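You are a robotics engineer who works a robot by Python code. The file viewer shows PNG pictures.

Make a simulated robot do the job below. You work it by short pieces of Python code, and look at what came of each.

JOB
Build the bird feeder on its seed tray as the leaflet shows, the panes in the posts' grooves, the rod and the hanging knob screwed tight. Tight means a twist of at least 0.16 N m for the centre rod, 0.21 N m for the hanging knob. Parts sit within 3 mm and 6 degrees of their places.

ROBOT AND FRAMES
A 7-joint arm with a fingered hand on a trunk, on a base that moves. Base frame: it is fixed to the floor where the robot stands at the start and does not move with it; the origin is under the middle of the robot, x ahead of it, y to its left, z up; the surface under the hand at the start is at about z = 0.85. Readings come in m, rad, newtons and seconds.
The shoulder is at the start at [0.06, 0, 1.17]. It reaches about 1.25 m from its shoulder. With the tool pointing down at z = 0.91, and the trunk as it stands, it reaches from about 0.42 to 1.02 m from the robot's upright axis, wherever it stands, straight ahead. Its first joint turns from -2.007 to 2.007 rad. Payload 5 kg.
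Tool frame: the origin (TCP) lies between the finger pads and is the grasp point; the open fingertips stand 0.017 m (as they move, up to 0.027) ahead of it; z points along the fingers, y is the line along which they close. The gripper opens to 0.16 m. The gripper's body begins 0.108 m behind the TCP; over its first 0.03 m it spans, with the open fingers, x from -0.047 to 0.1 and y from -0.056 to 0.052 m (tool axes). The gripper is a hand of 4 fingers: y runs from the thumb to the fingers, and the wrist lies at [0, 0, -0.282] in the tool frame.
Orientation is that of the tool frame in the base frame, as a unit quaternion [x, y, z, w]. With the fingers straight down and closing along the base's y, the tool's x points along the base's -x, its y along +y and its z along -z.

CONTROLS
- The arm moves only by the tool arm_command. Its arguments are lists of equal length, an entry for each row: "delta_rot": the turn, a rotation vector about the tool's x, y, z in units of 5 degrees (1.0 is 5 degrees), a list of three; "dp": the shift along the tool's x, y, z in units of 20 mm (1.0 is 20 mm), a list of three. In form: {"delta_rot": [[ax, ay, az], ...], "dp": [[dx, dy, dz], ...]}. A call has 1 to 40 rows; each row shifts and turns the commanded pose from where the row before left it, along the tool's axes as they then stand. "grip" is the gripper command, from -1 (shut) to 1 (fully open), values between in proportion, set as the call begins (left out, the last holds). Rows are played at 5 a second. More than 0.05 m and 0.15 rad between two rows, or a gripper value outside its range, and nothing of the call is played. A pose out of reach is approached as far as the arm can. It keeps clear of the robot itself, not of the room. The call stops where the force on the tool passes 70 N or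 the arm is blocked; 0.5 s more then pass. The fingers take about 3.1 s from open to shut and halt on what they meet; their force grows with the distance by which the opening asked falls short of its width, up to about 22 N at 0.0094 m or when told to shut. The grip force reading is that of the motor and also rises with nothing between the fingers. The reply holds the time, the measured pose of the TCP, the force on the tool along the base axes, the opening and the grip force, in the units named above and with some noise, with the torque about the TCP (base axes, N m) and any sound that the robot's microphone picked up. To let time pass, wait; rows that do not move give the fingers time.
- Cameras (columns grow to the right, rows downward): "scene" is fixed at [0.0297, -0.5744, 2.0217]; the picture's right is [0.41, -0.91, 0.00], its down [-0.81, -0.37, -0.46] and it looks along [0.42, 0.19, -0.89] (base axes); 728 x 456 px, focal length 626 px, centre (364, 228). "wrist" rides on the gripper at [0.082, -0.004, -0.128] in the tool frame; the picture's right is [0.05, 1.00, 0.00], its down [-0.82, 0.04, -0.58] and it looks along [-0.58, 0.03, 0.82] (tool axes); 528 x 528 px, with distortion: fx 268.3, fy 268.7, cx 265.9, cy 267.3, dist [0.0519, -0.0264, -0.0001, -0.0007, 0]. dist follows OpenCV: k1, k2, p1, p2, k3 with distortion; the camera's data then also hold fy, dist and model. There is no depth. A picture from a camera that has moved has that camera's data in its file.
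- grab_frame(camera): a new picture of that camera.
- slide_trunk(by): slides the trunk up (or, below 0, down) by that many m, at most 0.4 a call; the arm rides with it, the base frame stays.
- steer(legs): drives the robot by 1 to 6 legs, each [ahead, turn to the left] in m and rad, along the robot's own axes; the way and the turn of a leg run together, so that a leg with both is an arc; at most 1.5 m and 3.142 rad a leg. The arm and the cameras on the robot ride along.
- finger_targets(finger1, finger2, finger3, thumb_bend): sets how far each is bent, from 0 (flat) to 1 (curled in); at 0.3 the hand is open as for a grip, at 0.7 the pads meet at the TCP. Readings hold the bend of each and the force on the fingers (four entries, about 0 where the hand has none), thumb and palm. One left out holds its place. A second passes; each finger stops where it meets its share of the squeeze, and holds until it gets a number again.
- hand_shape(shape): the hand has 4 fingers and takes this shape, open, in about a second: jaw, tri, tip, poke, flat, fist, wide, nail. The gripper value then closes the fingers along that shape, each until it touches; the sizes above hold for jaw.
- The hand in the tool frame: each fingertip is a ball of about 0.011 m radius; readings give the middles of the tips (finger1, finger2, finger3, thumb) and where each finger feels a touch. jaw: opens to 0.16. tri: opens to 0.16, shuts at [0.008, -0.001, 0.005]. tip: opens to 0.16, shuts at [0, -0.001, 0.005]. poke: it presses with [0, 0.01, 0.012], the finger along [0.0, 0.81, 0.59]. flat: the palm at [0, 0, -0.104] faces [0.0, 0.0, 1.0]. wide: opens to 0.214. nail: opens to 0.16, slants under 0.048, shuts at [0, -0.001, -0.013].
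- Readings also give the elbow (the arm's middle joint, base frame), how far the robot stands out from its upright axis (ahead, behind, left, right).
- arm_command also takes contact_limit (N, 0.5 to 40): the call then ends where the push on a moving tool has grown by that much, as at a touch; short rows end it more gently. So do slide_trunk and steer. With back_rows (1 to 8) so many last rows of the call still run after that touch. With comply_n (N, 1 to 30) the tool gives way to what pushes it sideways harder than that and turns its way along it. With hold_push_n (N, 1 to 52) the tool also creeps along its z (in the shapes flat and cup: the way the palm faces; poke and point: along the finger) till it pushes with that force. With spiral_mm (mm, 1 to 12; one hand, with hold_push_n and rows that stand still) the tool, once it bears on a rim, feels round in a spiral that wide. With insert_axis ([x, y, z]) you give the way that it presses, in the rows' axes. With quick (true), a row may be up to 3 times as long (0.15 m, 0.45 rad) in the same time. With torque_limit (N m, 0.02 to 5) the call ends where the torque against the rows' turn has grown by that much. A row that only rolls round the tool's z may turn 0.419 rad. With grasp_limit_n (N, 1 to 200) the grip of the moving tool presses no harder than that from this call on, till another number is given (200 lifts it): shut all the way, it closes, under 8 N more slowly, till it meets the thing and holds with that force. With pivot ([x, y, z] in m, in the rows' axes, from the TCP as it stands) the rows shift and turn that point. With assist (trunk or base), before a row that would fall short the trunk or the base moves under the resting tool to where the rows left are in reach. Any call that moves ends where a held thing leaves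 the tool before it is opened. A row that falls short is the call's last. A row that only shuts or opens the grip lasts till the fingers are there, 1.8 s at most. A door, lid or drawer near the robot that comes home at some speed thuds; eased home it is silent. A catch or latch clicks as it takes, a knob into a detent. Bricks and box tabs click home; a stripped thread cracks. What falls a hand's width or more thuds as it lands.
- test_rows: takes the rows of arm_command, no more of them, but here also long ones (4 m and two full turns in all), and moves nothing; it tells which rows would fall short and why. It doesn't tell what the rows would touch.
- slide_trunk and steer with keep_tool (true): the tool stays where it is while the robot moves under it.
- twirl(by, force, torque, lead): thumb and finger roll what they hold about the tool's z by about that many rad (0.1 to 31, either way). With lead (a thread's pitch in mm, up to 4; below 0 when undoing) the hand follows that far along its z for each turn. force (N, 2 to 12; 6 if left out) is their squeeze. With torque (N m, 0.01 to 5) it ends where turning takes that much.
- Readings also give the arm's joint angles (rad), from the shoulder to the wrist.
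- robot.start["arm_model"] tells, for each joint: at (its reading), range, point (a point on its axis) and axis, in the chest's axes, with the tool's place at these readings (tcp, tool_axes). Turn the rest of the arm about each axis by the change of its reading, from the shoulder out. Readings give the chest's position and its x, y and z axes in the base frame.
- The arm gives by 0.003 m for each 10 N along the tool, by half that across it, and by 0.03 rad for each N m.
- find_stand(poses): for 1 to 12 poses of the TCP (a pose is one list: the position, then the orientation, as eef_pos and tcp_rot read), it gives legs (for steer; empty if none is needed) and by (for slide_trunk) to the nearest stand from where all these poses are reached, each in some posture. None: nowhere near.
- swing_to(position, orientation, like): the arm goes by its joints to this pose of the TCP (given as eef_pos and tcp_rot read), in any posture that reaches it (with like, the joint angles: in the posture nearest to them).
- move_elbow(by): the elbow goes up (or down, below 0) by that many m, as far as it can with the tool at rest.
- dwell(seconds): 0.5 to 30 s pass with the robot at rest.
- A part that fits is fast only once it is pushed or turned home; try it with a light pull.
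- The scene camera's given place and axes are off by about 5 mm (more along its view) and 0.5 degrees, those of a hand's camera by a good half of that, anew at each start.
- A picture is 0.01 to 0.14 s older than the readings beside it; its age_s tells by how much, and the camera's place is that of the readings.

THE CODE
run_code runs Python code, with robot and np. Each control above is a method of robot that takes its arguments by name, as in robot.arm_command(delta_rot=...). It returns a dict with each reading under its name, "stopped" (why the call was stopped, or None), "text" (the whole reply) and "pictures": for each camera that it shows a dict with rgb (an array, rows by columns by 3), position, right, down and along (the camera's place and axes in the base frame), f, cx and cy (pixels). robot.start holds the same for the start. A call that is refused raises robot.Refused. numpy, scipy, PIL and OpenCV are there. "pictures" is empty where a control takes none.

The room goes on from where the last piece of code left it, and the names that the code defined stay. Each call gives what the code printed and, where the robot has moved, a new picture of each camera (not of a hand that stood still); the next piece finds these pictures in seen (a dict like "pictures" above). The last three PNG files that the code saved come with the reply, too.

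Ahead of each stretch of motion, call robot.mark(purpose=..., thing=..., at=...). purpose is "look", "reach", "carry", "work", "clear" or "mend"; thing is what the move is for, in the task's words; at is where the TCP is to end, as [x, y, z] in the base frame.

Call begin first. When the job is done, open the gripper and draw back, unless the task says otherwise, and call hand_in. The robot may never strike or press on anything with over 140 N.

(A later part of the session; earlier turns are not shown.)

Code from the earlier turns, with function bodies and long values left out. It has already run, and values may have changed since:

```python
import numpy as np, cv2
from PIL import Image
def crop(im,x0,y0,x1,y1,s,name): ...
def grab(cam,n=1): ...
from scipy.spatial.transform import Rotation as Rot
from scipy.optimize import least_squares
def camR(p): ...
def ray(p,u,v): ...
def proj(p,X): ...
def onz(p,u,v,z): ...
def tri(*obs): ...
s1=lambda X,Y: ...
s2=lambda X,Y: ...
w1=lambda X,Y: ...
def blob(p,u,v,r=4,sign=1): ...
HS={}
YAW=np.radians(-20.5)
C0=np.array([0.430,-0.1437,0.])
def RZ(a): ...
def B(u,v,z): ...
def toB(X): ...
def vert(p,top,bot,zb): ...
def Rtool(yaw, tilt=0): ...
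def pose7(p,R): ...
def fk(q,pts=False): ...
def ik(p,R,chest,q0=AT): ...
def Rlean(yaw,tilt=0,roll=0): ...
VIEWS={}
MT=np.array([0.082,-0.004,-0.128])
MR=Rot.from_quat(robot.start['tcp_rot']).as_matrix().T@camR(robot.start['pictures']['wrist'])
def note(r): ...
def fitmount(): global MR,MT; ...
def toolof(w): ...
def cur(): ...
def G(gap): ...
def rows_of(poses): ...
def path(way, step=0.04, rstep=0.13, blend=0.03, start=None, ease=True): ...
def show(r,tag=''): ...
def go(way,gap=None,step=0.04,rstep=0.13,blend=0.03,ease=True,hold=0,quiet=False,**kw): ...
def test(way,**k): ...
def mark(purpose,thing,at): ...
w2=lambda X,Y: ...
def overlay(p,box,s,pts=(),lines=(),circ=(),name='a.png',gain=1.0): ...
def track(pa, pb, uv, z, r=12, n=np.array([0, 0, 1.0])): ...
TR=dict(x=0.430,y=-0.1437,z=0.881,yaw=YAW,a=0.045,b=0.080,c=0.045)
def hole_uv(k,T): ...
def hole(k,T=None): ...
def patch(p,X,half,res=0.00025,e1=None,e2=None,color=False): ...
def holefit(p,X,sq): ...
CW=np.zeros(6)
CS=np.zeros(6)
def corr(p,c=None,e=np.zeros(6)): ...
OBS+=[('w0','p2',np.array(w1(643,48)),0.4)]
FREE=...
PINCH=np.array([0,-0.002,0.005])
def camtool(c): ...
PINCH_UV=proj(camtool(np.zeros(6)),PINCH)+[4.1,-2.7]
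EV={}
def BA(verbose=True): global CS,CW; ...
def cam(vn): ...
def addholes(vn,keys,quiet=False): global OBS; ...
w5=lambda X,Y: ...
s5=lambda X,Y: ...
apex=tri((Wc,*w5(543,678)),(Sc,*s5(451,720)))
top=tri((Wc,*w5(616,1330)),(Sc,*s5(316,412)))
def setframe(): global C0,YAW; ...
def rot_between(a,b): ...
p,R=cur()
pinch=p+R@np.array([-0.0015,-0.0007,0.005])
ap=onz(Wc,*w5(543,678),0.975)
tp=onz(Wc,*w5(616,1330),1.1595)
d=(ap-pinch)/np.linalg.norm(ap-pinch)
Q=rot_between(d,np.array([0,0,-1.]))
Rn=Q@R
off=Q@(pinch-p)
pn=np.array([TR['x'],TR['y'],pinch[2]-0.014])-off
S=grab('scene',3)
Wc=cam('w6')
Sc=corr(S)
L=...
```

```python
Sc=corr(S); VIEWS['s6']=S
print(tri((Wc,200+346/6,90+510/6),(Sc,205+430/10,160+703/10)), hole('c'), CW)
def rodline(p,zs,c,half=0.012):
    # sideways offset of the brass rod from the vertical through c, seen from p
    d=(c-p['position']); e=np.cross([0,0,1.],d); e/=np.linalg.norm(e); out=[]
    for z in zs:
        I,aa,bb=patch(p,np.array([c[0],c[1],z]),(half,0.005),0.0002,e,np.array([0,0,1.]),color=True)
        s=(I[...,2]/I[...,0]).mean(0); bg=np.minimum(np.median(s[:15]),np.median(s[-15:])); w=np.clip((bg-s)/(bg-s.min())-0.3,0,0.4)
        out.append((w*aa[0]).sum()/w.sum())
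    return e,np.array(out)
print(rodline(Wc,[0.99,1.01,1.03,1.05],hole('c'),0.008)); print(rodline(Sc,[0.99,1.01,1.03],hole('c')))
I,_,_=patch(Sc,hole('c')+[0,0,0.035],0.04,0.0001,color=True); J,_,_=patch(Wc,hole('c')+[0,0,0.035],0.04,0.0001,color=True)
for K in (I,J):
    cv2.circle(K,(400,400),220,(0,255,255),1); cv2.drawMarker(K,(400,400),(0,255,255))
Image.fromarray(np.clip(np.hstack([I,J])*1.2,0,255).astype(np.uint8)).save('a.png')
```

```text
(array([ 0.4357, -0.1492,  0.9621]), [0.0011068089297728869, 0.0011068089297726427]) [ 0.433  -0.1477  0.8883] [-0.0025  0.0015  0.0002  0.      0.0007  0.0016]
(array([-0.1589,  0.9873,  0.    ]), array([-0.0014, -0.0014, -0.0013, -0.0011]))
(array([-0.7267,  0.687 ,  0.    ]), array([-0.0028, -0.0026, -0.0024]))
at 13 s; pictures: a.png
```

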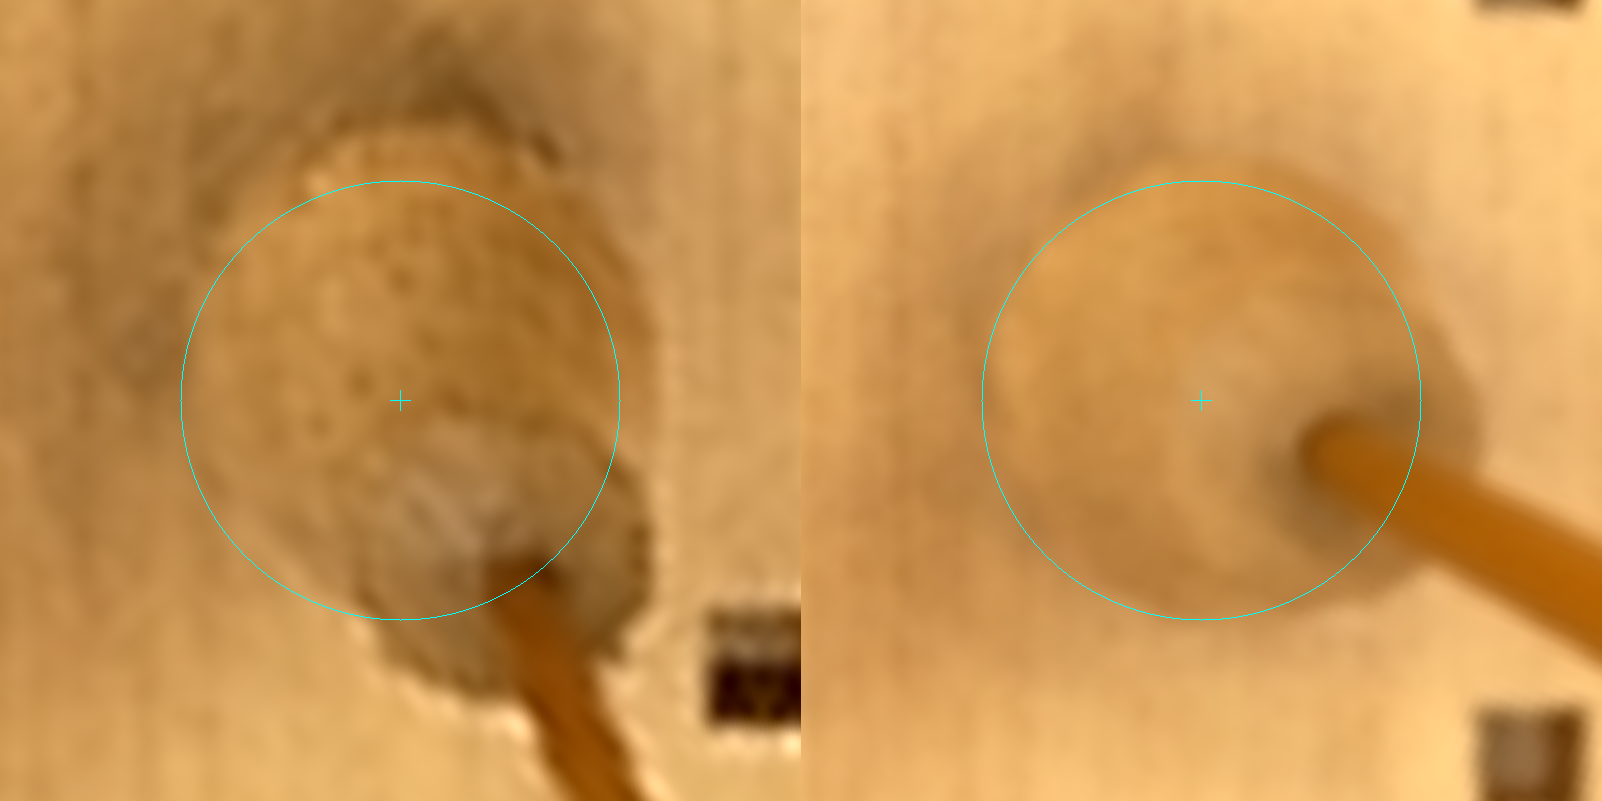

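```python
setframe(); p,R=cur()
mark('carry','centre rod',p+[-0.003,0.001,-0.02])
r=go([(p+[-0.003,0.001,-0.004],R),(p+[-0.003,0.001,-0.028],R)],step=0.002,blend=0.001,ease=False,contact_limit=3)
print(r['text'][:300], cur()[0]-p)
W=VIEWS['w7']=grab('wrist',4); S=grab('scene',3)
addholes('w7',['sA','sB','sC','sD','p1','p3','p4','p5','p6','p7','p8'],True); BA(False); Wc=cam('w7'); Sc=corr(S)
print(rodline(Wc,[0.97,0.99,1.01,1.03],hole('c'),0.008)); print(rodline(Sc,[0.98,0.99,1.01],hole('c')))
L=[[hole('c'),hole('c')+[0,0,0.075],hole('c')+[0,0,0.26]]]
_=overlay(Wc,(200,90,340,320),5,lines=L); _=overlay(Sc,(205,160,300,280),8,lines=L,name='b.png')
```

```text
t 15.8 stop: stopped in row 14: the force on the tool changed by as much as was asked; the commanded pose now lies on the row's line, as far along as the tool got | B [-0.0025  0.0003  1.0814] F [1.7, -1.2, -1.3] M [-0.01, 0.0, 0.0] gap 0.0022 gf 22.1 ff [0.1, 19.1, 0.1, 0.0, 19.8, 0.0] q [ 0.65  0.36  0.44  1.95 -0.11  0.88 -1.74]
    {'touch': [None, [-0.0007, 0.0028, 0.0065], None, [-0.0021, -0.0034, 0.0038]], "joints allow a turn about the tool's z of": [5.76, -2.094], 'stopped in row 14': "the force on the tool changed by as much as was asked; the commanded pose now lies on the row's line, as far along as the tool got"}
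t: 15.8
eef_pos: [0.4299, -0.1466, 1.0817]
tcp_rot: [0.001, 0.999, 0.033, 0.006]
force: [1.7, -1.2, -1.3]
moment: [-0.01, 0.0, 0.0]
finger_gap: 0.0022
gripper_force: 22.1
shape: tip
bend: [0.14, 0.7, 0.14, 0.69]
finger forces: [0.1, 19.1, 0.1, 0.0, 19.8, 0.0]
fingertips: [[0.0294, 0.1088, -0.0027],  [-0.0036  0.0005 -0.0232]
(array([-0.1584,  0.9874,  0.    ]), array([ 0.0001, -0.    , -0.    ,  0.    ]))
(array([-0.7266,  0.6871,  0.    ]), array([-0.    ,  0.    ,  0.0002]))
at 16 s; pictures: scene, wrist, a.png, b.png
```

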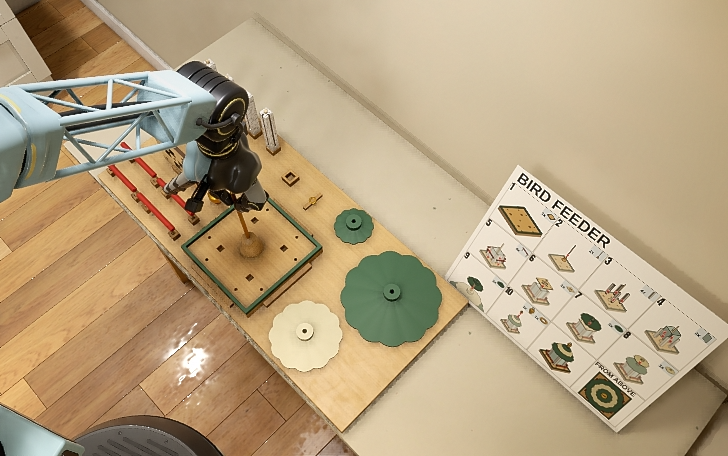

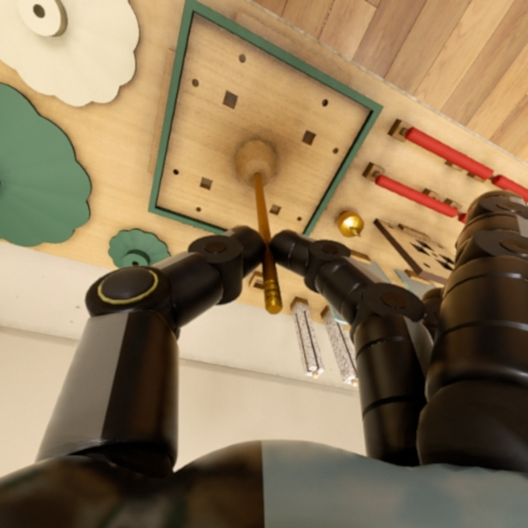

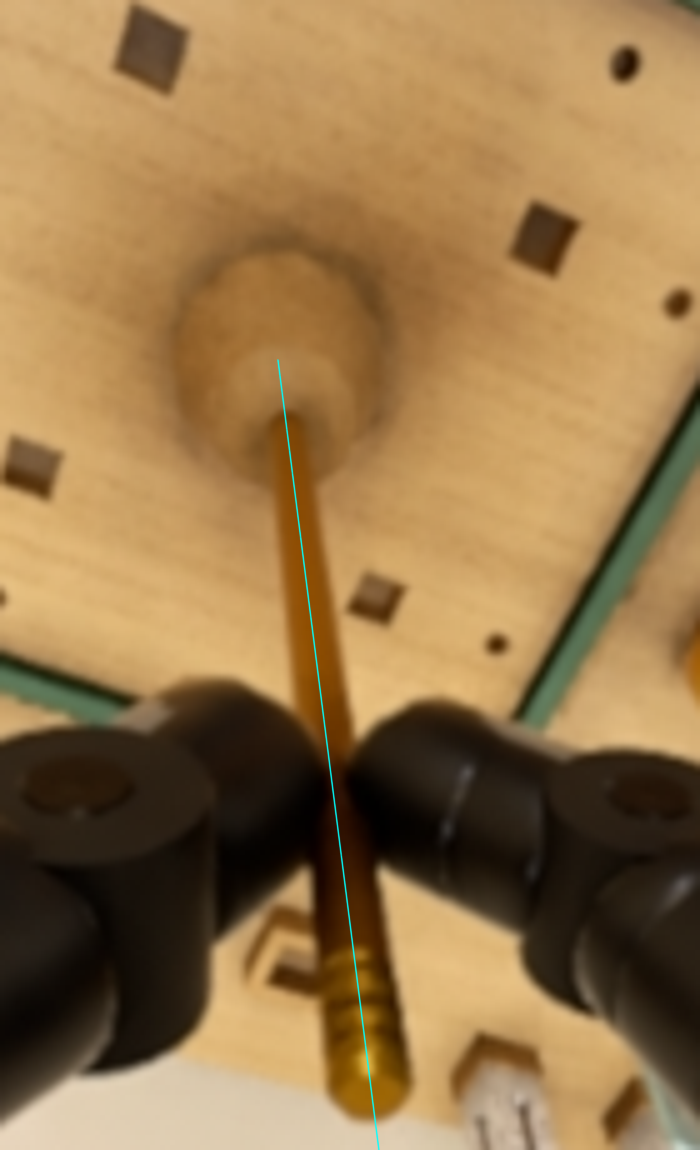

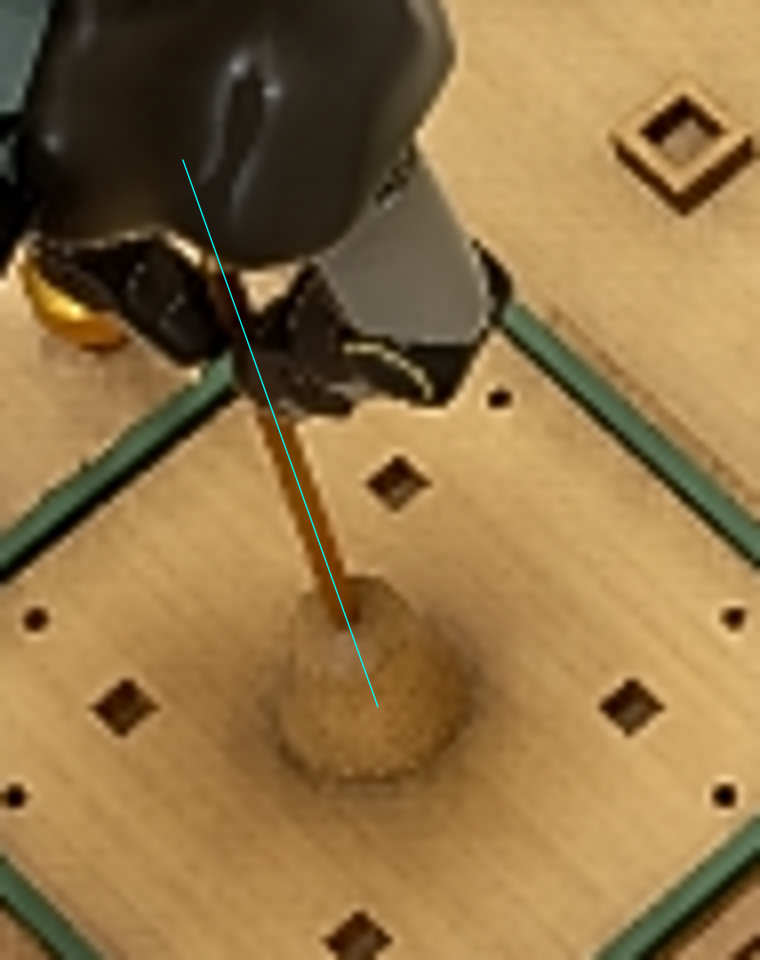

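```python
p,R=cur(); PV=np.array([-0.0014,-0.0004,0.005]); c=p+R@PV; print(c,hole('c'))
c[:2]+=[0.0004,-0.0003]
way=[]
for k,yw in enumerate(np.linspace(200,90,12)[1:]):
    f=min(1,(k+1)/5); Rv=Rtool(yw); Rt=Rv@Rot.from_rotvec((1-f)*Rot.from_matrix(Rtool(200).T@R).as_rotvec()).as_matrix()
    way.append((c-Rt@PV,Rt))
mark('work','centre rod',way[-1][0])
r=go(way,rstep=0.14,blend=0.005,hold_push_n=3); print(r['text']); print(cur()[0]-p)
```

```text
[ 0.4322 -0.1467  1.0764] [ 0.433  -0.1477  0.8879]
 t 19.4 stop: None | B [-0.0018  0.0026  1.0816] F [4.2, 2.5, -0.1] M [-0.02, -0.12, 0.04] gap 0.0018 gf 22.0 ff [0.1, 22.7, 0.1, 0.1, 18.2, 0.0] q [ 0.28  0.33  0.03  1.95 -0.02  0.86  0.12]
    {'touch': [None, [-0.0027, 0.0041, 0.0061], None, [-0.0018, -0.003, 0.0037]], "joints allow a turn about the tool's z of": [3.84, -4.014]}
t: 19.4
eef_pos: [0.4331, -0.1448, 1.0815]
tcp_rot: [0.82, 0.573, 0.002, 0.004]
force: [4.2, 2.5, -0.1]
moment: [-0.02, -0.12, 0.04]
finger_gap: 0.0018
gripper_force: 22.0
shape: tip
bend: [0.14, 0.7, 0.14, 0.69]
finger forces: [0.1, 22.7, 0.1, 0.1, 18.2, 0.0]
fingertips: [[0.0294, 0.1088, -0.0027], [0.0008, 0.0103, 0.006], [-0.0303, 0.1099, -0.0032], [0.0, -0.0134, 0.0029]]
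touch: [-, [-0.0027, 0.0041, 0.0061], -, [-0.0018, -0.003, 0.0037]]
joint angles: [0.276, 0.326, 0.031, 1.95, -0.017, 0.859, 0.117]
elbow: [0.0625, -0.0529, 1.6309]
joints allow a turn about the tool's z of: [3.84, -4.014]
trunk travel left (down, up): [-0.525, 0.465]
robot x, y, heading: [-0.192, 0.0044, -0.004]
stands out: [0.754, 0.31, 0.35, 0.35]
chest position: [-0.1913, 0.0004, 1.1707]
chest axes: [[1.0, -0.0001, -0.0002], [0.0001, 1.0, -0.0002], [0.0002, 0.0002, 1.0]]
[0.0014 0.0019 0.0002]
at 19 s; pictures: scene, wrist
```

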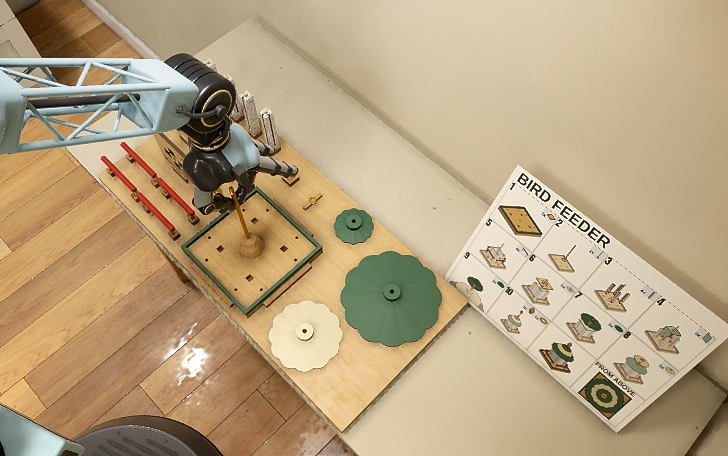

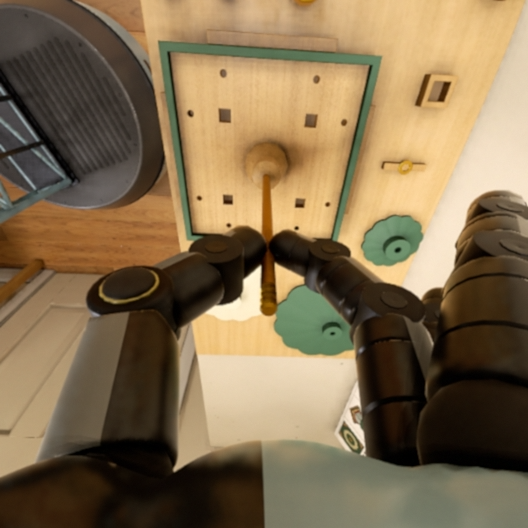

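```python
W=VIEWS['w8']=grab('wrist',4); S=grab('scene',3)
addholes('w8',['sA','sB','sC','sD','p1','p2','p3','p4','p5','p6','p7','p8']); 
uv=blob(W,*proj(cam('w8'),FREE['roof3']),r=5); OBS.append(('w8','roof3',np.array(uv),0.5))
print(fitmount()); BA(); setframe(); Wc=cam('w8'); Sc=corr(S)
print(rodline(Wc,[0.97,0.99,1.01,1.03],hole('c'),0.008)); print(rodline(Sc,[0.98,0.99,1.01],hole('c')))
L=[[hole('c'),hole('c')+[0,0,0.075],hole('c')+[0,0,0.235]]]
_=overlay(Wc,(150,30,460,330),4,lines=L,pts=[FREE['washer']]+[hole(k) for k in HS])
```

```text
w8 sA 12.1 [-1.9 -0.3]  | w8 sB 11.7 [-1.6 -0.2]  | w8 sC 11.5 [-1.7 -0.2]  | w8 sD 12.0 [-2.3 -0.4]  | w8 p1 5.4 [-2.  -0.6]  | w8 p2 5.0 [-1.8 -0.6]  | w8 p3 4.8 [-1.5 -0.2]  | w8 p4 10.3 [-3.7  4. ] BAD | w8 p5 10.3 [1.1 3.5] BAD | w8 p6 4.8 [-1.8 -0.4]  | w8 p7 5.1 [-2.6 -0.4]  | w8 p8 5.5 [-2.6 -0.7]  | 
(array([ 0.0819, -0.004 , -0.1275]), array([0.0007, 0.0005, 0.0007]), 11)
CW [-0.0019  0.0013 -0.0005 -0.0003  0.001   0.0027] [0.0007 0.0007 0.0015 0.0026 0.0024 0.0024]
CS [-0.001  -0.0019 -0.0034  0.0026  0.0028 -0.0027]
{'x': np.float64(0.4324), 'y': np.float64(-0.1468), 'z': np.float64(0.8884), 'yaw': np.float64(-0.3531), 'a': np.float64(0.045), 'b': np.float64(0.0801), 'c': np.float64(0.045)} -20.231741481190713 [0.0006 0.0006 0.0017 0.0026 0.0001 0.0002 0.0001]
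{'washer': array([ 0.5872, -0.2038,  0.8783]), 'cornerA': array([ 0.5601, -0.0868,  0.8961]), 'roof3': array([ 0.5702, -0.3073,  0.8964]), 'rodtop0': array([ 0.6196, -0.1415,  1.1155]), 'G3R': array([ 0.6002, -0.0441,  0.9792]), 'G4R': array([ 0.5535, -0.0251,  0.9761]), 'G3L': array([0.6264, 0.0267, 0.9789])}
bad [('s0', 'G3R', array([0.2, 1. ]))]
{'w0': array([-0.1,  0.3,  0.5,  1.5, -0.5, -0.3]), 'w1': array([ 0.6, -0. , -0.2, -0.5, -0.8, -0.2]), 'w2': array([-0.3, -0.2,  0. , -0.3,  0.7,  0.9]), 'w3': array([ 0.1, -0.1, -0. , -0.5, -0.3,  0.2]), 'w4': array([-0.3,  0.1, -0. ,  0.4,  1.2,  0.4]), 'w5': array([ 0.1,  0. ,  0.4,  0.2, -1. , -0.4]), 'w6': array([-0.4,  0.1, -0.5, -0.1,  1.9,  0.6]), 'w7': array([-0. ,  0. ,  0.3,  0.1, -0.3, -0. ]), 'w8': array([ 0.3, -0.3, -0.5, -0.5, -0.4, -0.9])}
(array([ 0.9658, -0.2595,  0.    ]), array([-0.0003, -0.0005, -0.0005, -0.0007]))
(array([-0.7271,  0.6866,  0.    ]), array([-0.0001, -0.    , -0.    ]))
at 19 s; pictures: a.png
```

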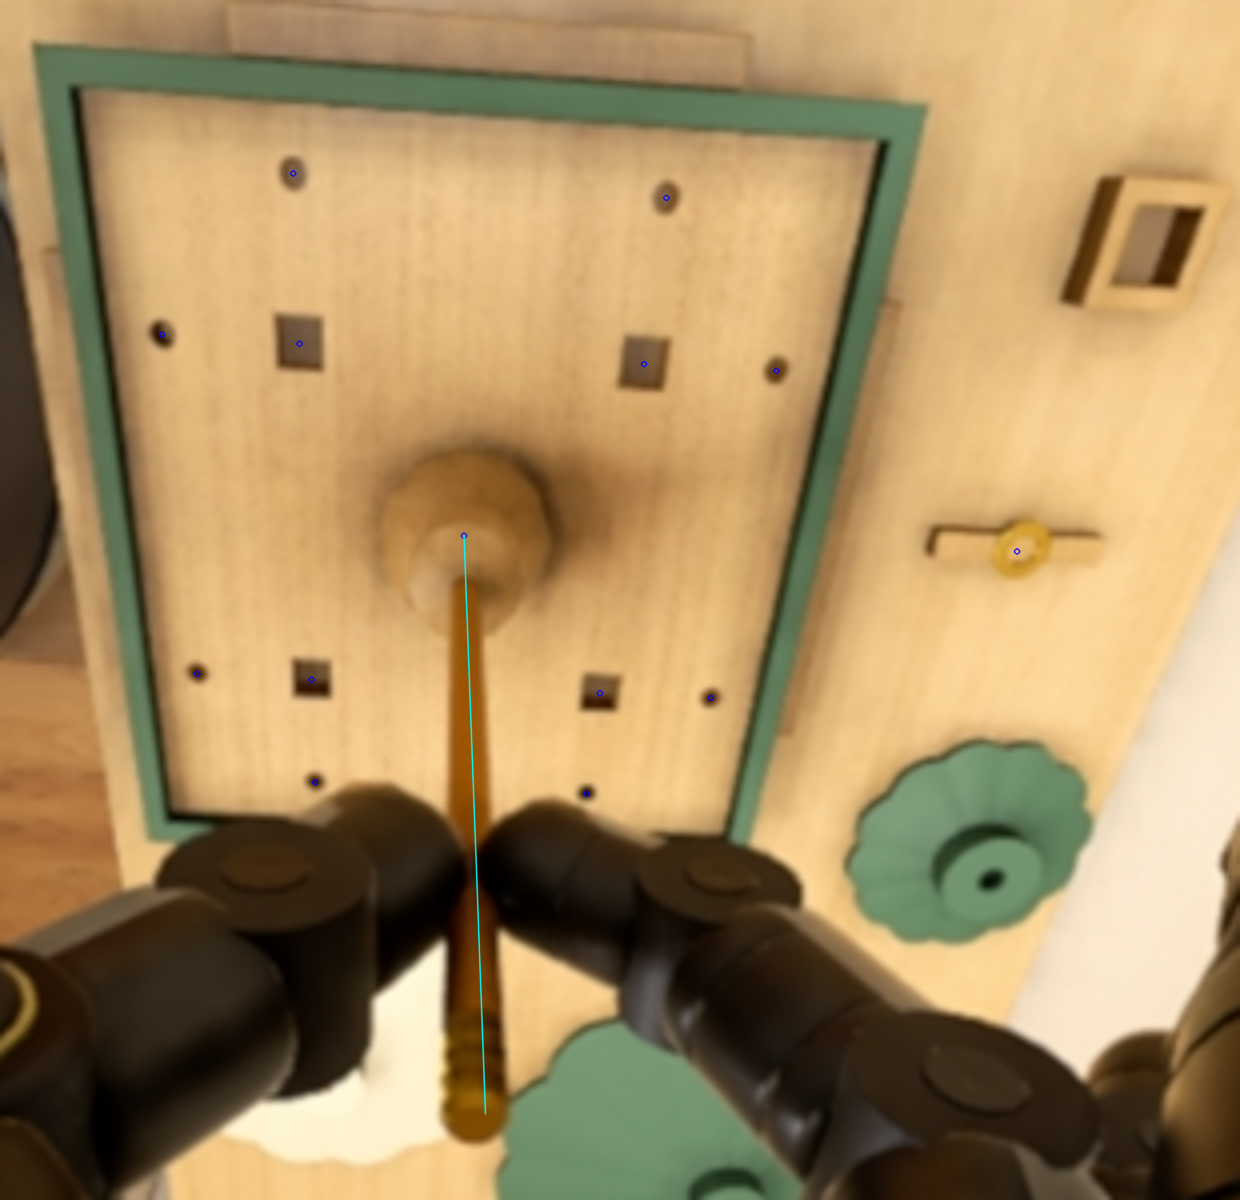

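```python
p,R=cur(); Rv=Rtool(90); tgt=B(0.0008,0.0,p[2])
mark('work','centre rod',tgt)
r=go([(p,R),(tgt,Rv)],gap=0.014,step=0.002)
r=note(robot.twirl(by=31,force=8,torque=0.21,lead=1.5)); show(r); print(r['text'])
```

```text
t 21.5 stop: None | B [ 0.0014 -0.0008  1.0812] F [0.3, 0.2, 0.2] M [0.0, 0.01, 0.01] gap 0.0172 gf 0.1 ff [0.0, 0.0, 0.1, 0.1, 0.0, 0.1] q [ 0.29  0.34  0.03  1.94 -0.01  0.88  0.1 ]
    {"joints allow a turn about the tool's z of": [3.84, -4.014]}
 t 87.2 stop: None | B [-0.0028  0.0077  1.0831] F [0.6, -0.4, -0.6] M [0.0, 0.0, 0.0] gap 0.0129 gf 0.1 ff [0.1, 0.0, 0.0, 0.0, 0.0, 0.0] q [-0.63  0.61 -1.16  1.95  0.67  1.04  2.57]
    {'mean force': [0.67, 0.96, -0.01], 'fingers rolled': 12.671, 'strokes': 8}
t: 87.2
eef_pos: [0.4333, -0.1407, 1.0806]
tcp_rot: [-0.608, 0.794, 0.005, 0.005]
force: [0.6, -0.4, -0.6]
mean force: [0.67, 0.96, -0.01]
moment: [0.0, 0.0, 0.0]
finger_gap: 0.0129
gripper_force: 0.1
shape: tip
bend: [0.03, 0.67, 0.01, 0.67]
finger forces: [0.1, 0.0, 0.0, 0.0, 0.0, 0.0]
fingertips: [[0.0296, 0.1223, -0.0118], [-0.0001, 0.016, 0.0059], [-0.0312, 0.1237, -0.0138], [0.0005, -0.0189, 0.0038]]
joint angles: [-0.627, 0.606, -1.161, 1.948, 0.667, 1.04, 2.567]
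elbow: [0.1346, 0.1441, 1.5693]
trunk travel left (down, up): [-0.525, 0.465]
robot x, y, heading: [-0.192, 0.0044, -0.004]
stands out: [0.699, 0.31, 0.35, 0.35]
chest position: [-0.1914, 0.0003, 1.1707]
chest axes: [[1.0, 0.0, -0.0001], [0.0, 1.0, -0.0001], [0.0001, 0.0001, 1.0]]
fingers rolled: 12.671
strokes: 8
at 87 s; pictures: scene, wrist
```

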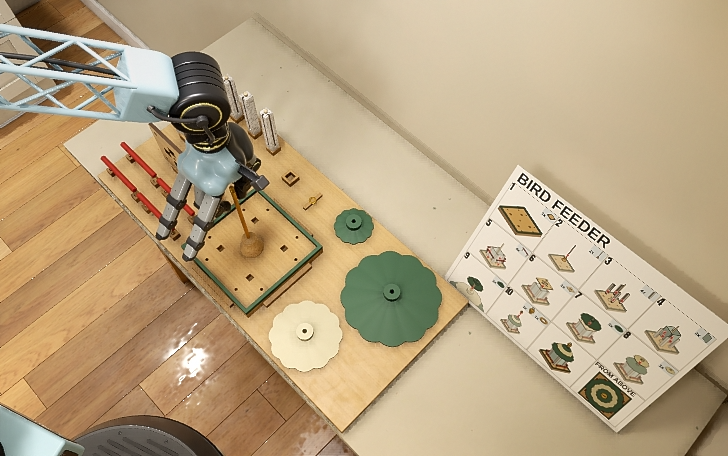

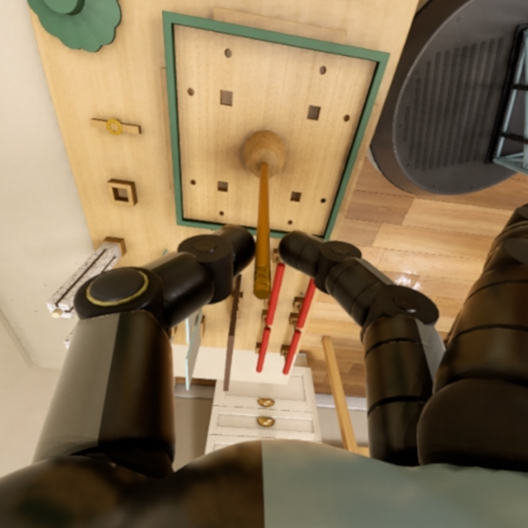

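```python
W=VIEWS['w9']=grab('wrist',4); S=VIEWS['s9']=grab('scene',3)
addholes('w9',['sA','sB','sC','sD','p1','p2','p3','p4','p5','p6','p7','p8']); BA(); setframe(); Wc=cam('w9'); Sc=corr(S)
print(rodline(Wc,[0.97,0.99,1.01,1.03],hole('c'),0.008)); print(rodline(Sc,[0.98,0.99,1.01],hole('c')))
def side(p,c,z0,z1,half=0.03,res=0.0002):
    d=(c-p['position']); e=np.cross([0,0,1.],d); e/=np.linalg.norm(e)
    I,aa,bb=patch(p,np.array([c[0],c[1],(z0+z1)/2]),(half,(z1-z0)/2),res,-e,np.array([0,0,-1.]),color=True)
    I=np.clip(I*1.2,0,255).astype(np.uint8)
    for z in np.arange(np.ceil(z0*100)/100,z1,0.01):
        y=int((z1-z)/res); cv2.line(I,(0,y),(20,y),(0,255,255)); cv2.putText(I,'%.2f'%z,(22,y+4),0,0.4,(0,255,255))
    return I
Image.fromarray(np.hstack([side(cam(v),hole('c'),0.85,1.14) for v in ['w7','w8','w9']]+[side(Sc,hole('c'),0.85,1.14)])).save('a.png')
```

```text
w9 sA 11.9 [-0.6  0.2]  | w9 sB 12.3 [-0.7  0.2]  | w9 sC 11.9 [-0.1  0.5]  | w9 sD 11.4 [-0.3  0.4]  | w9 p1 4.7 [-0.6  0.2]  | w9 p2 4.9 [-0.7 -0. ]  | w9 p3 5.3 [-0.8 -0.1]  | w9 p4 5.8 [-0.7 -0.2]  | w9 p5 5.6 [-0.   0.1]  | w9 p6 5.0 [-0.   0.5]  | w9 p7 4.9 [-0.4  0.6]  | w9 p8 4.9 [-0.5  0.5]  | 
CW [-0.0017  0.0012 -0.0006 -0.0011  0.0009  0.0022] [0.0007 0.0007 0.0014 0.0024 0.0023 0.0023]
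CS [-0.0012 -0.0019 -0.0028  0.0029  0.0029 -0.0027]
{'x': np.float64(0.4326), 'y': np.float64(-0.1467), 'z': np.float64(0.889), 'yaw': np.float64(-0.3532), 'a': np.float64(0.045), 'b': np.float64(0.08), 'c': np.float64(0.045)} -20.235250522256624 [0.0005 0.0005 0.0016 0.0025 0.0001 0.0002 0.0001]
{'washer': array([ 0.5873, -0.2037,  0.8788]), 'cornerA': array([ 0.5602, -0.0868,  0.8966]), 'roof3': array([ 0.5703, -0.307 ,  0.8968]), 'rodtop0': array([ 0.6195, -0.1413,  1.1157]), 'G3R': array([ 0.6001, -0.0441,  0.9797]), 'G4R': array([ 0.5534, -0.0252,  0.9766]), 'G3L': array([0.6262, 0.0265, 0.9795])}
bad [('s0', 'G3R', array([0.2, 1. ]))]
{'w0': array([-0.1,  0.3,  0.5,  1.7, -0.4, -0.3]), 'w1': array([ 0.6, -0. , -0.1, -0.5, -0.8, -0.3]), 'w2': array([-0.3, -0.2,  0. , -0.3,  0.7,  0.9]), 'w3': array([ 0.1, -0.1, -0. , -0.5, -0.2,  0.2]), 'w4': array([-0.3,  0.1,  0. ,  0.4,  1.2,  0.4]), 'w5': array([ 0.2,  0. ,  0.6,  0.1, -1.2, -0.7]), 'w6': array([-0.3,  0.1, -0.4, -0.1,  1.7,  0.3]), 'w7': array([ 0. ,  0. ,  0.5,  0.1, -0.6, -0.3]), 'w8': array([ 0.3, -0.2, -0.3, -0.4, -0.6, -1.2]), 'w9': array([-0.1,  0. , -0.8, -0.1, -0.1,  1.6])}
(array([-0.9761,  0.2172,  0.    ]), array([-0.0005, -0.0005, -0.0005, -0.0006]))
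(array([-0.7267,  0.6869,  0.    ]), array([-0.0006, -0.0006, -0.0006]))
at 87 s; pictures: a.png
```

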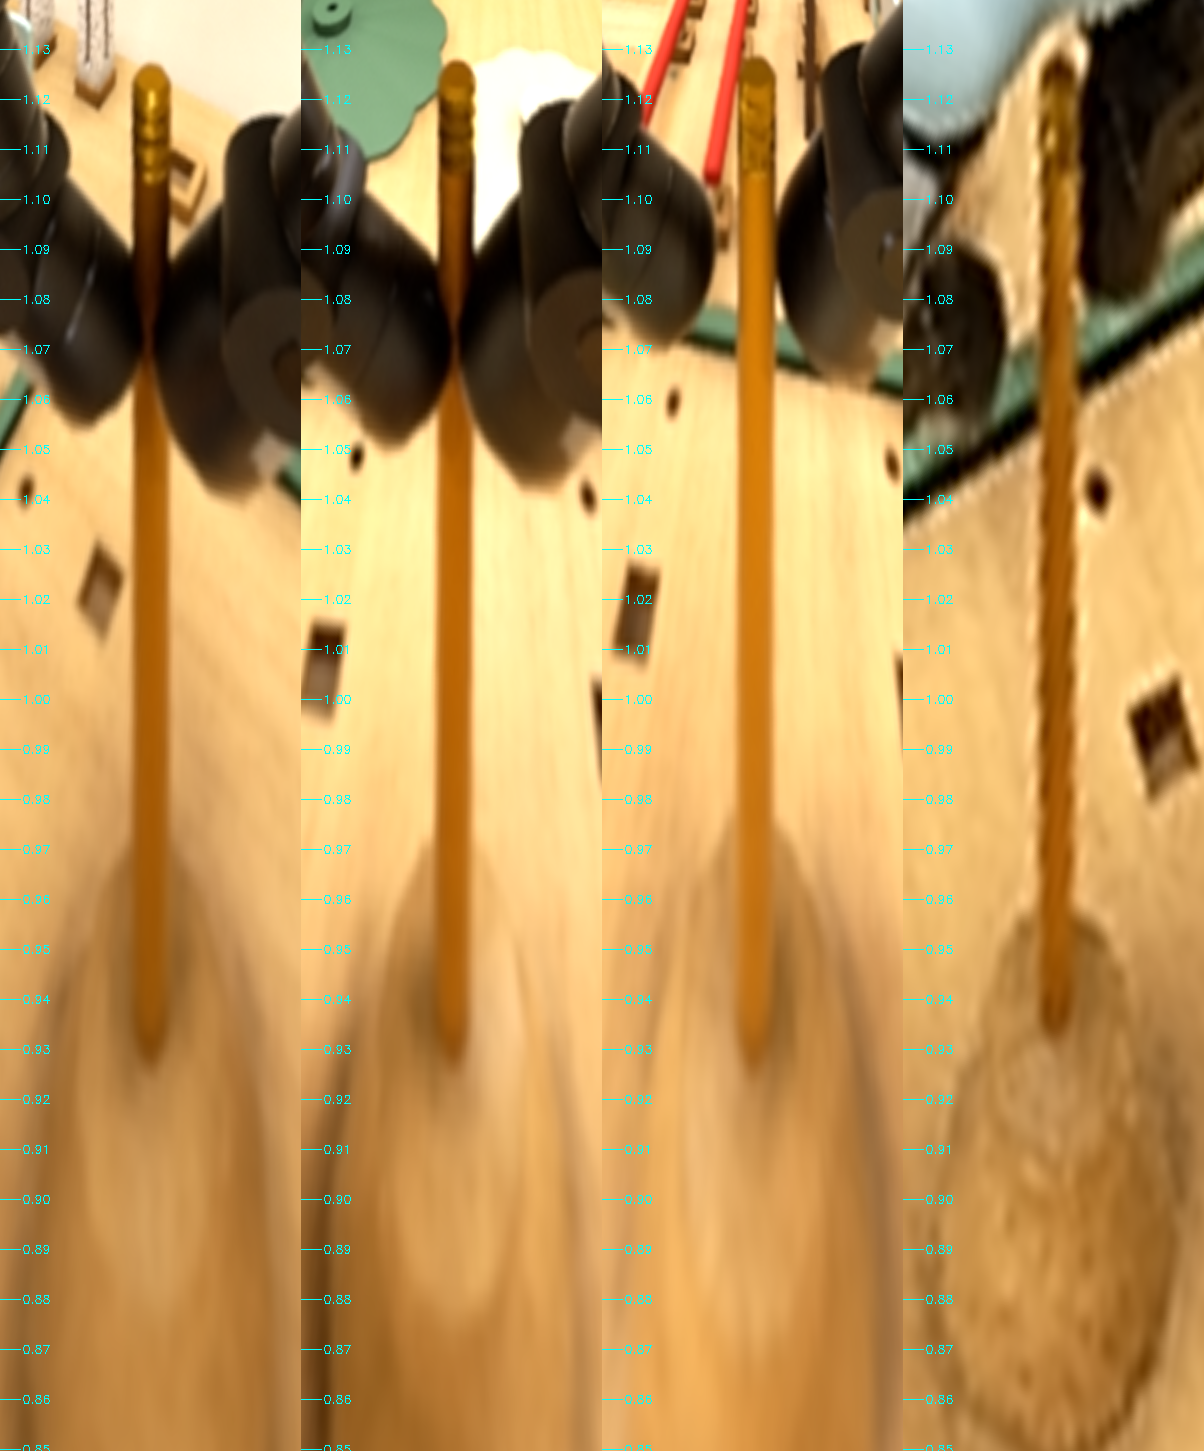

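```python
def trayshift(p,keys=None):
    ds=[];us=[]
    for k in keys or [k for k in HS if k!='c']:
        uv,sz=holefit(p,hole(k),k[0]=='s')
        if (10.8<sz<13) if k[0]=='s' else (4.3<sz<6.6): ds.append(toB(onz(p,*uv,TR['z']))[:2]-toB(hole(k))[:2]); us.append(hole_uv(k,TR))
    ds=np.array(ds);us=np.array(us); A=np.zeros((2*len(ds),3)); A[0::2,0]=1;A[1::2,1]=1;A[0::2,2]=-us[:,1];A[1::2,2]=us[:,0]
    x=np.linalg.lstsq(A,ds.ravel(),rcond=None)[0]; return x[:2]*1000,np.degrees(x[2]),len(ds),(A@x-ds.ravel()).std()*1000
for v in ['s0','s5','s6','s9']: print(v,trayshift(corr(VIEWS[v])))
ims=[]
for p_,c in [(Sc,hole('c')),(Wc,hole('c')),(cam('w8'),hole('c'))]:
    I,_,_=patch(p_,c,0.035,0.000125,color=True); I=np.clip((I-I.mean((0,1)))*2.2+128,0,255).astype(np.uint8)
    for rad in (0.02,0.025): cv2.circle(I,(280,280),int(rad/0.000125),(0,255,255),1)
    cv2.drawMarker(I,(280,280),(0,255,255)); ims.append(I)
Image.fromarray(np.hstack(ims)).save('a.png')
print(toB(Sc['position']))
crop(VIEWS['s5']['rgb'],275,160,335,220,14,'b.png')
```

```text
s0 (array([-0.0003, -0.0097]), np.float64(0.013014911671161509), 12, np.float64(0.1078291036039647))
s5 (array([-0.0108, -0.0283]), np.float64(0.031083893149815425), 12, np.float64(0.10101810756033151))
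s6 (array([-0.0064, -0.0522]), np.float64(0.0077891757491731555), 11, np.float64(0.09912774806193447))
s9 (array([ 0.1477, -0.0686]), np.float64(-0.05295761546294291), 11, np.float64(0.28497221665020883))
[-0.2307 -0.5395  2.025 ]
at 87 s; pictures: a.png, b.png
```

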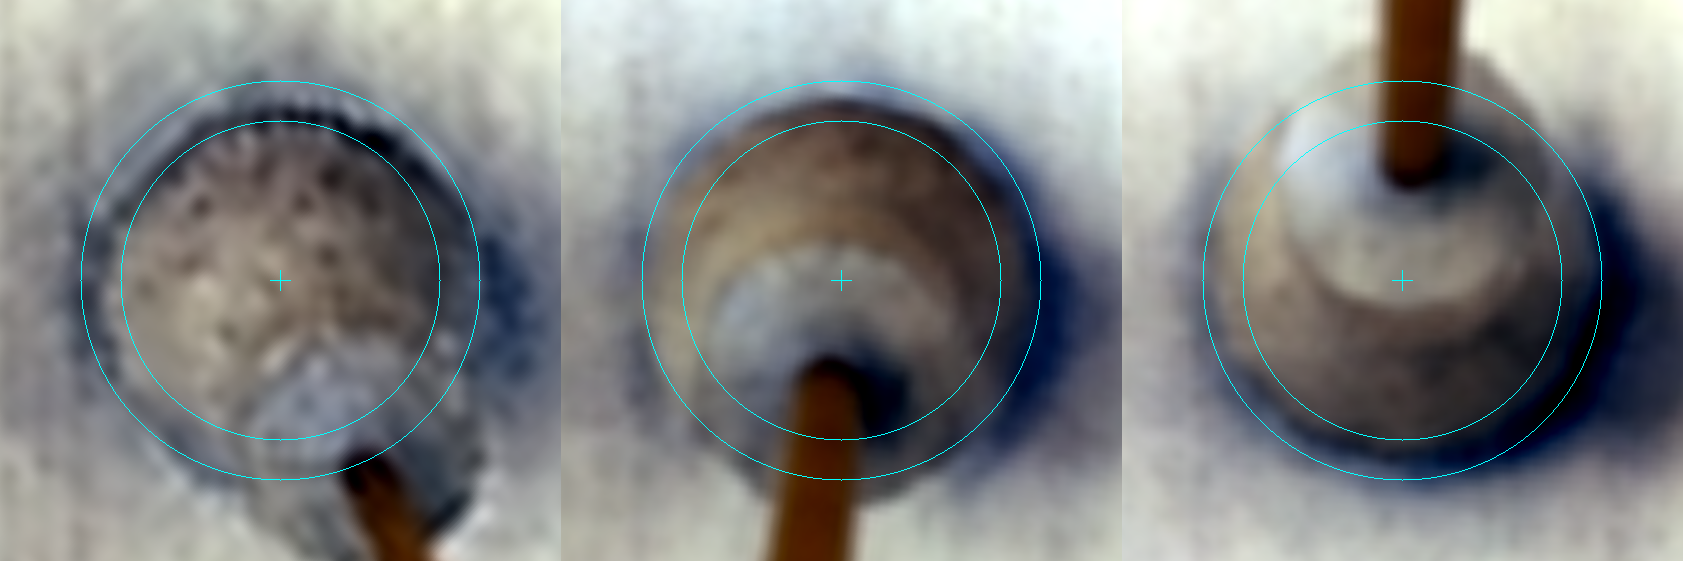

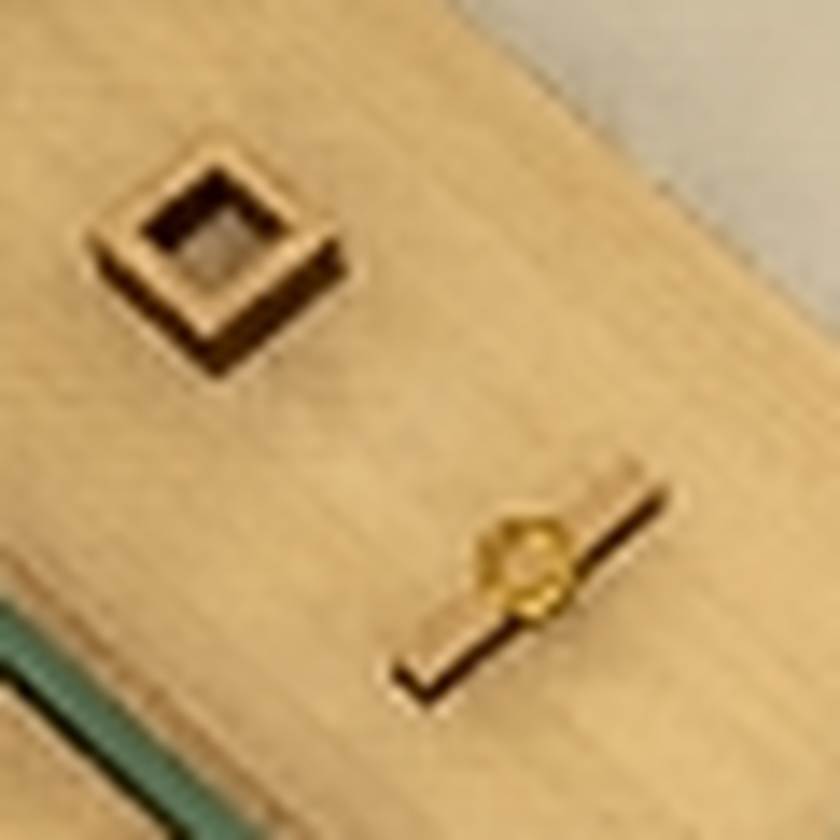

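```python
def roll(a,dz=0.,rate=0.4,hold=0,**kw):
    n=int(np.ceil(abs(a)/rate)); w=np.ones(n); 
    if n>3: w=np.r_[0.5,np.ones(n-1),0.5]
    w=w/w.sum()
    dr=[[0,0,float(a*x/np.radians(5))] for x in w]+[[0,0,0]]*hold; dp=[[0,0,float(dz*x/0.02)] for x in w]+[[0,0,0]]*hold
    return note(robot.arm_command(delta_rot=dr,dp=dp,**kw))
def still(n=1,**kw): return note(robot.arm_command(delta_rot=[[0,0,0]]*n,dp=[[0,0,0]]*n,**kw))
def yawof(R): x=R[:,0]@RZ(YAW); return np.degrees(np.arctan2(x[1],x[0]))
def tiltof(R): return np.degrees(R[:2,2]@RZ(YAW)[:2,:2])
p,R=cur(); print(yawof(R),tiltof(R))
mark('work','centre rod',B(0,0,1.078))
r=go([(B(0,0,1.078),Rtool(yawof(R)+8))],gap=0.02,step=0.005)
r=roll(-5.0); show(r); p,R=cur(); print(yawof(R),tiltof(R),r['eef_pos'],toB(r['eef_pos']))
```

```text
-84.96592307326061 [-0.1794  0.7744]
 t 88.5 stop: None | B [0.0008 0.0001 1.0757] F [1.0, -0.9, -0.5] M [0.02, -0.01, 0.0] gap 0.0201 gf 0.1 ff [0.0, 0.0, 0.0, 0.0, 0.1, 0.0] q [-0.6   0.6  -1.13  1.95  0.64  1.01  2.44]
    {"joints allow a turn about the tool's z of": [0.873, -6.109]}
 t 92.1 stop: None | B [ 0.0015 -0.001   1.0776] F [0.9, 0.0, -0.4] M [0.02, -0.01, 0.03] gap 0.0202 gf 0.1 ff [0.0, 0.0, 0.1, 0.1, 0.0, 0.1] q [ 0.25  0.33 -0.01  1.95  0.    0.85 -1.99]
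    {"joints allow a turn about the tool's z of": [5.934, -1.92]}
-150.35249580695083 [ 0.385  -0.0897] [0.4321, -0.1481, 1.0774] [ 0.     -0.0014  1.0774]
at 92 s; pictures: scene, wrist
```

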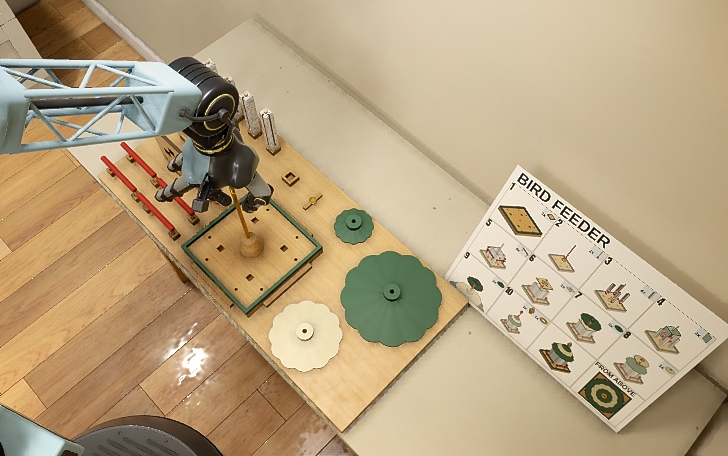

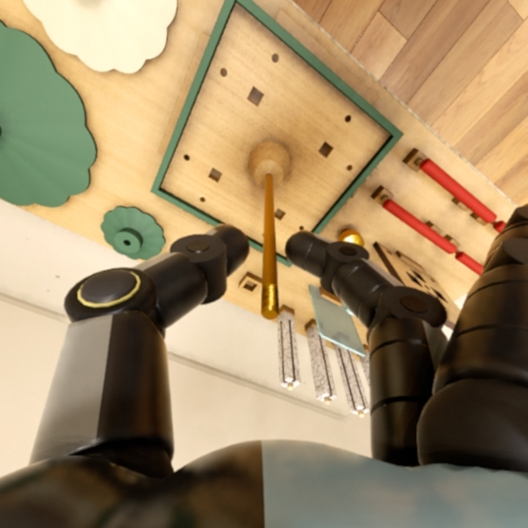

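```python
r=still(1,grip=-1); show(r,'shut'); print(r.get('touch'))
Wa_=grab('wrist',3); Sa_=grab('scene',3)
r=roll(4.0,dz=0.0008,torque_limit=0.2); show(r,'turn')
Wb_=grab('wrist',3); Sb_=grab('scene',3)
ims=[cv2.resize(w['rgb'][130:330,230:310],None,fx=5,fy=5,interpolation=cv2.INTER_CUBIC) for w in (Wa_,Wb_)]+[cv2.resize(w['rgb'][170:270,215:275],None,fx=10,fy=10,interpolation=cv2.INTER_CUBIC) for w in (Sa_,Sb_)]
Image.fromarray(np.hstack(ims)).save('a.png')
```

```text
shut t 93.5 stop: None | B [ 0.0005 -0.002   1.0758] F [-0.8, -0.2, -0.4] M [0.01, -0.01, 0.01] gap 0.0038 gf 22.2 ff [0.0, 19.3, 0.0, 0.1, 18.9, 0.0] q [ 0.25  0.34 -0.01  1.95  0.    0.85 -1.99]
    {'mean force': [-0.12, 0.02, 0.08], 'touch': [None, [-0.0009, 0.0048, 0.0063], None, [-0.0018, -0.0037, 0.0037]], "joints allow a turn about the tool's z of": [5.934, -1.92]}
[None, [-0.0009, 0.0048, 0.0063], None, [-0.0018, -0.0037, 0.0037]]
turn t 96.5 stop: None | B [0.0015 0.0011 1.076 ] F [4.8, 2.0, 1.1] M [-0.04, 0.03, 0.01] gap 0.0037 gf 22.3 ff [0.0, 19.6, 0.0, 0.1, 23.7, 0.0] q [-0.44  0.47 -0.88  1.95  0.46  0.92  1.61]
    {'touch': [None, [-0.0001, 0.0037, 0.0061], None, [0.0, -0.0028, 0.0045]], "joints allow a turn about the tool's z of": [1.92, -5.934]}
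at 96 s; pictures: scene, wrist, a.png
```

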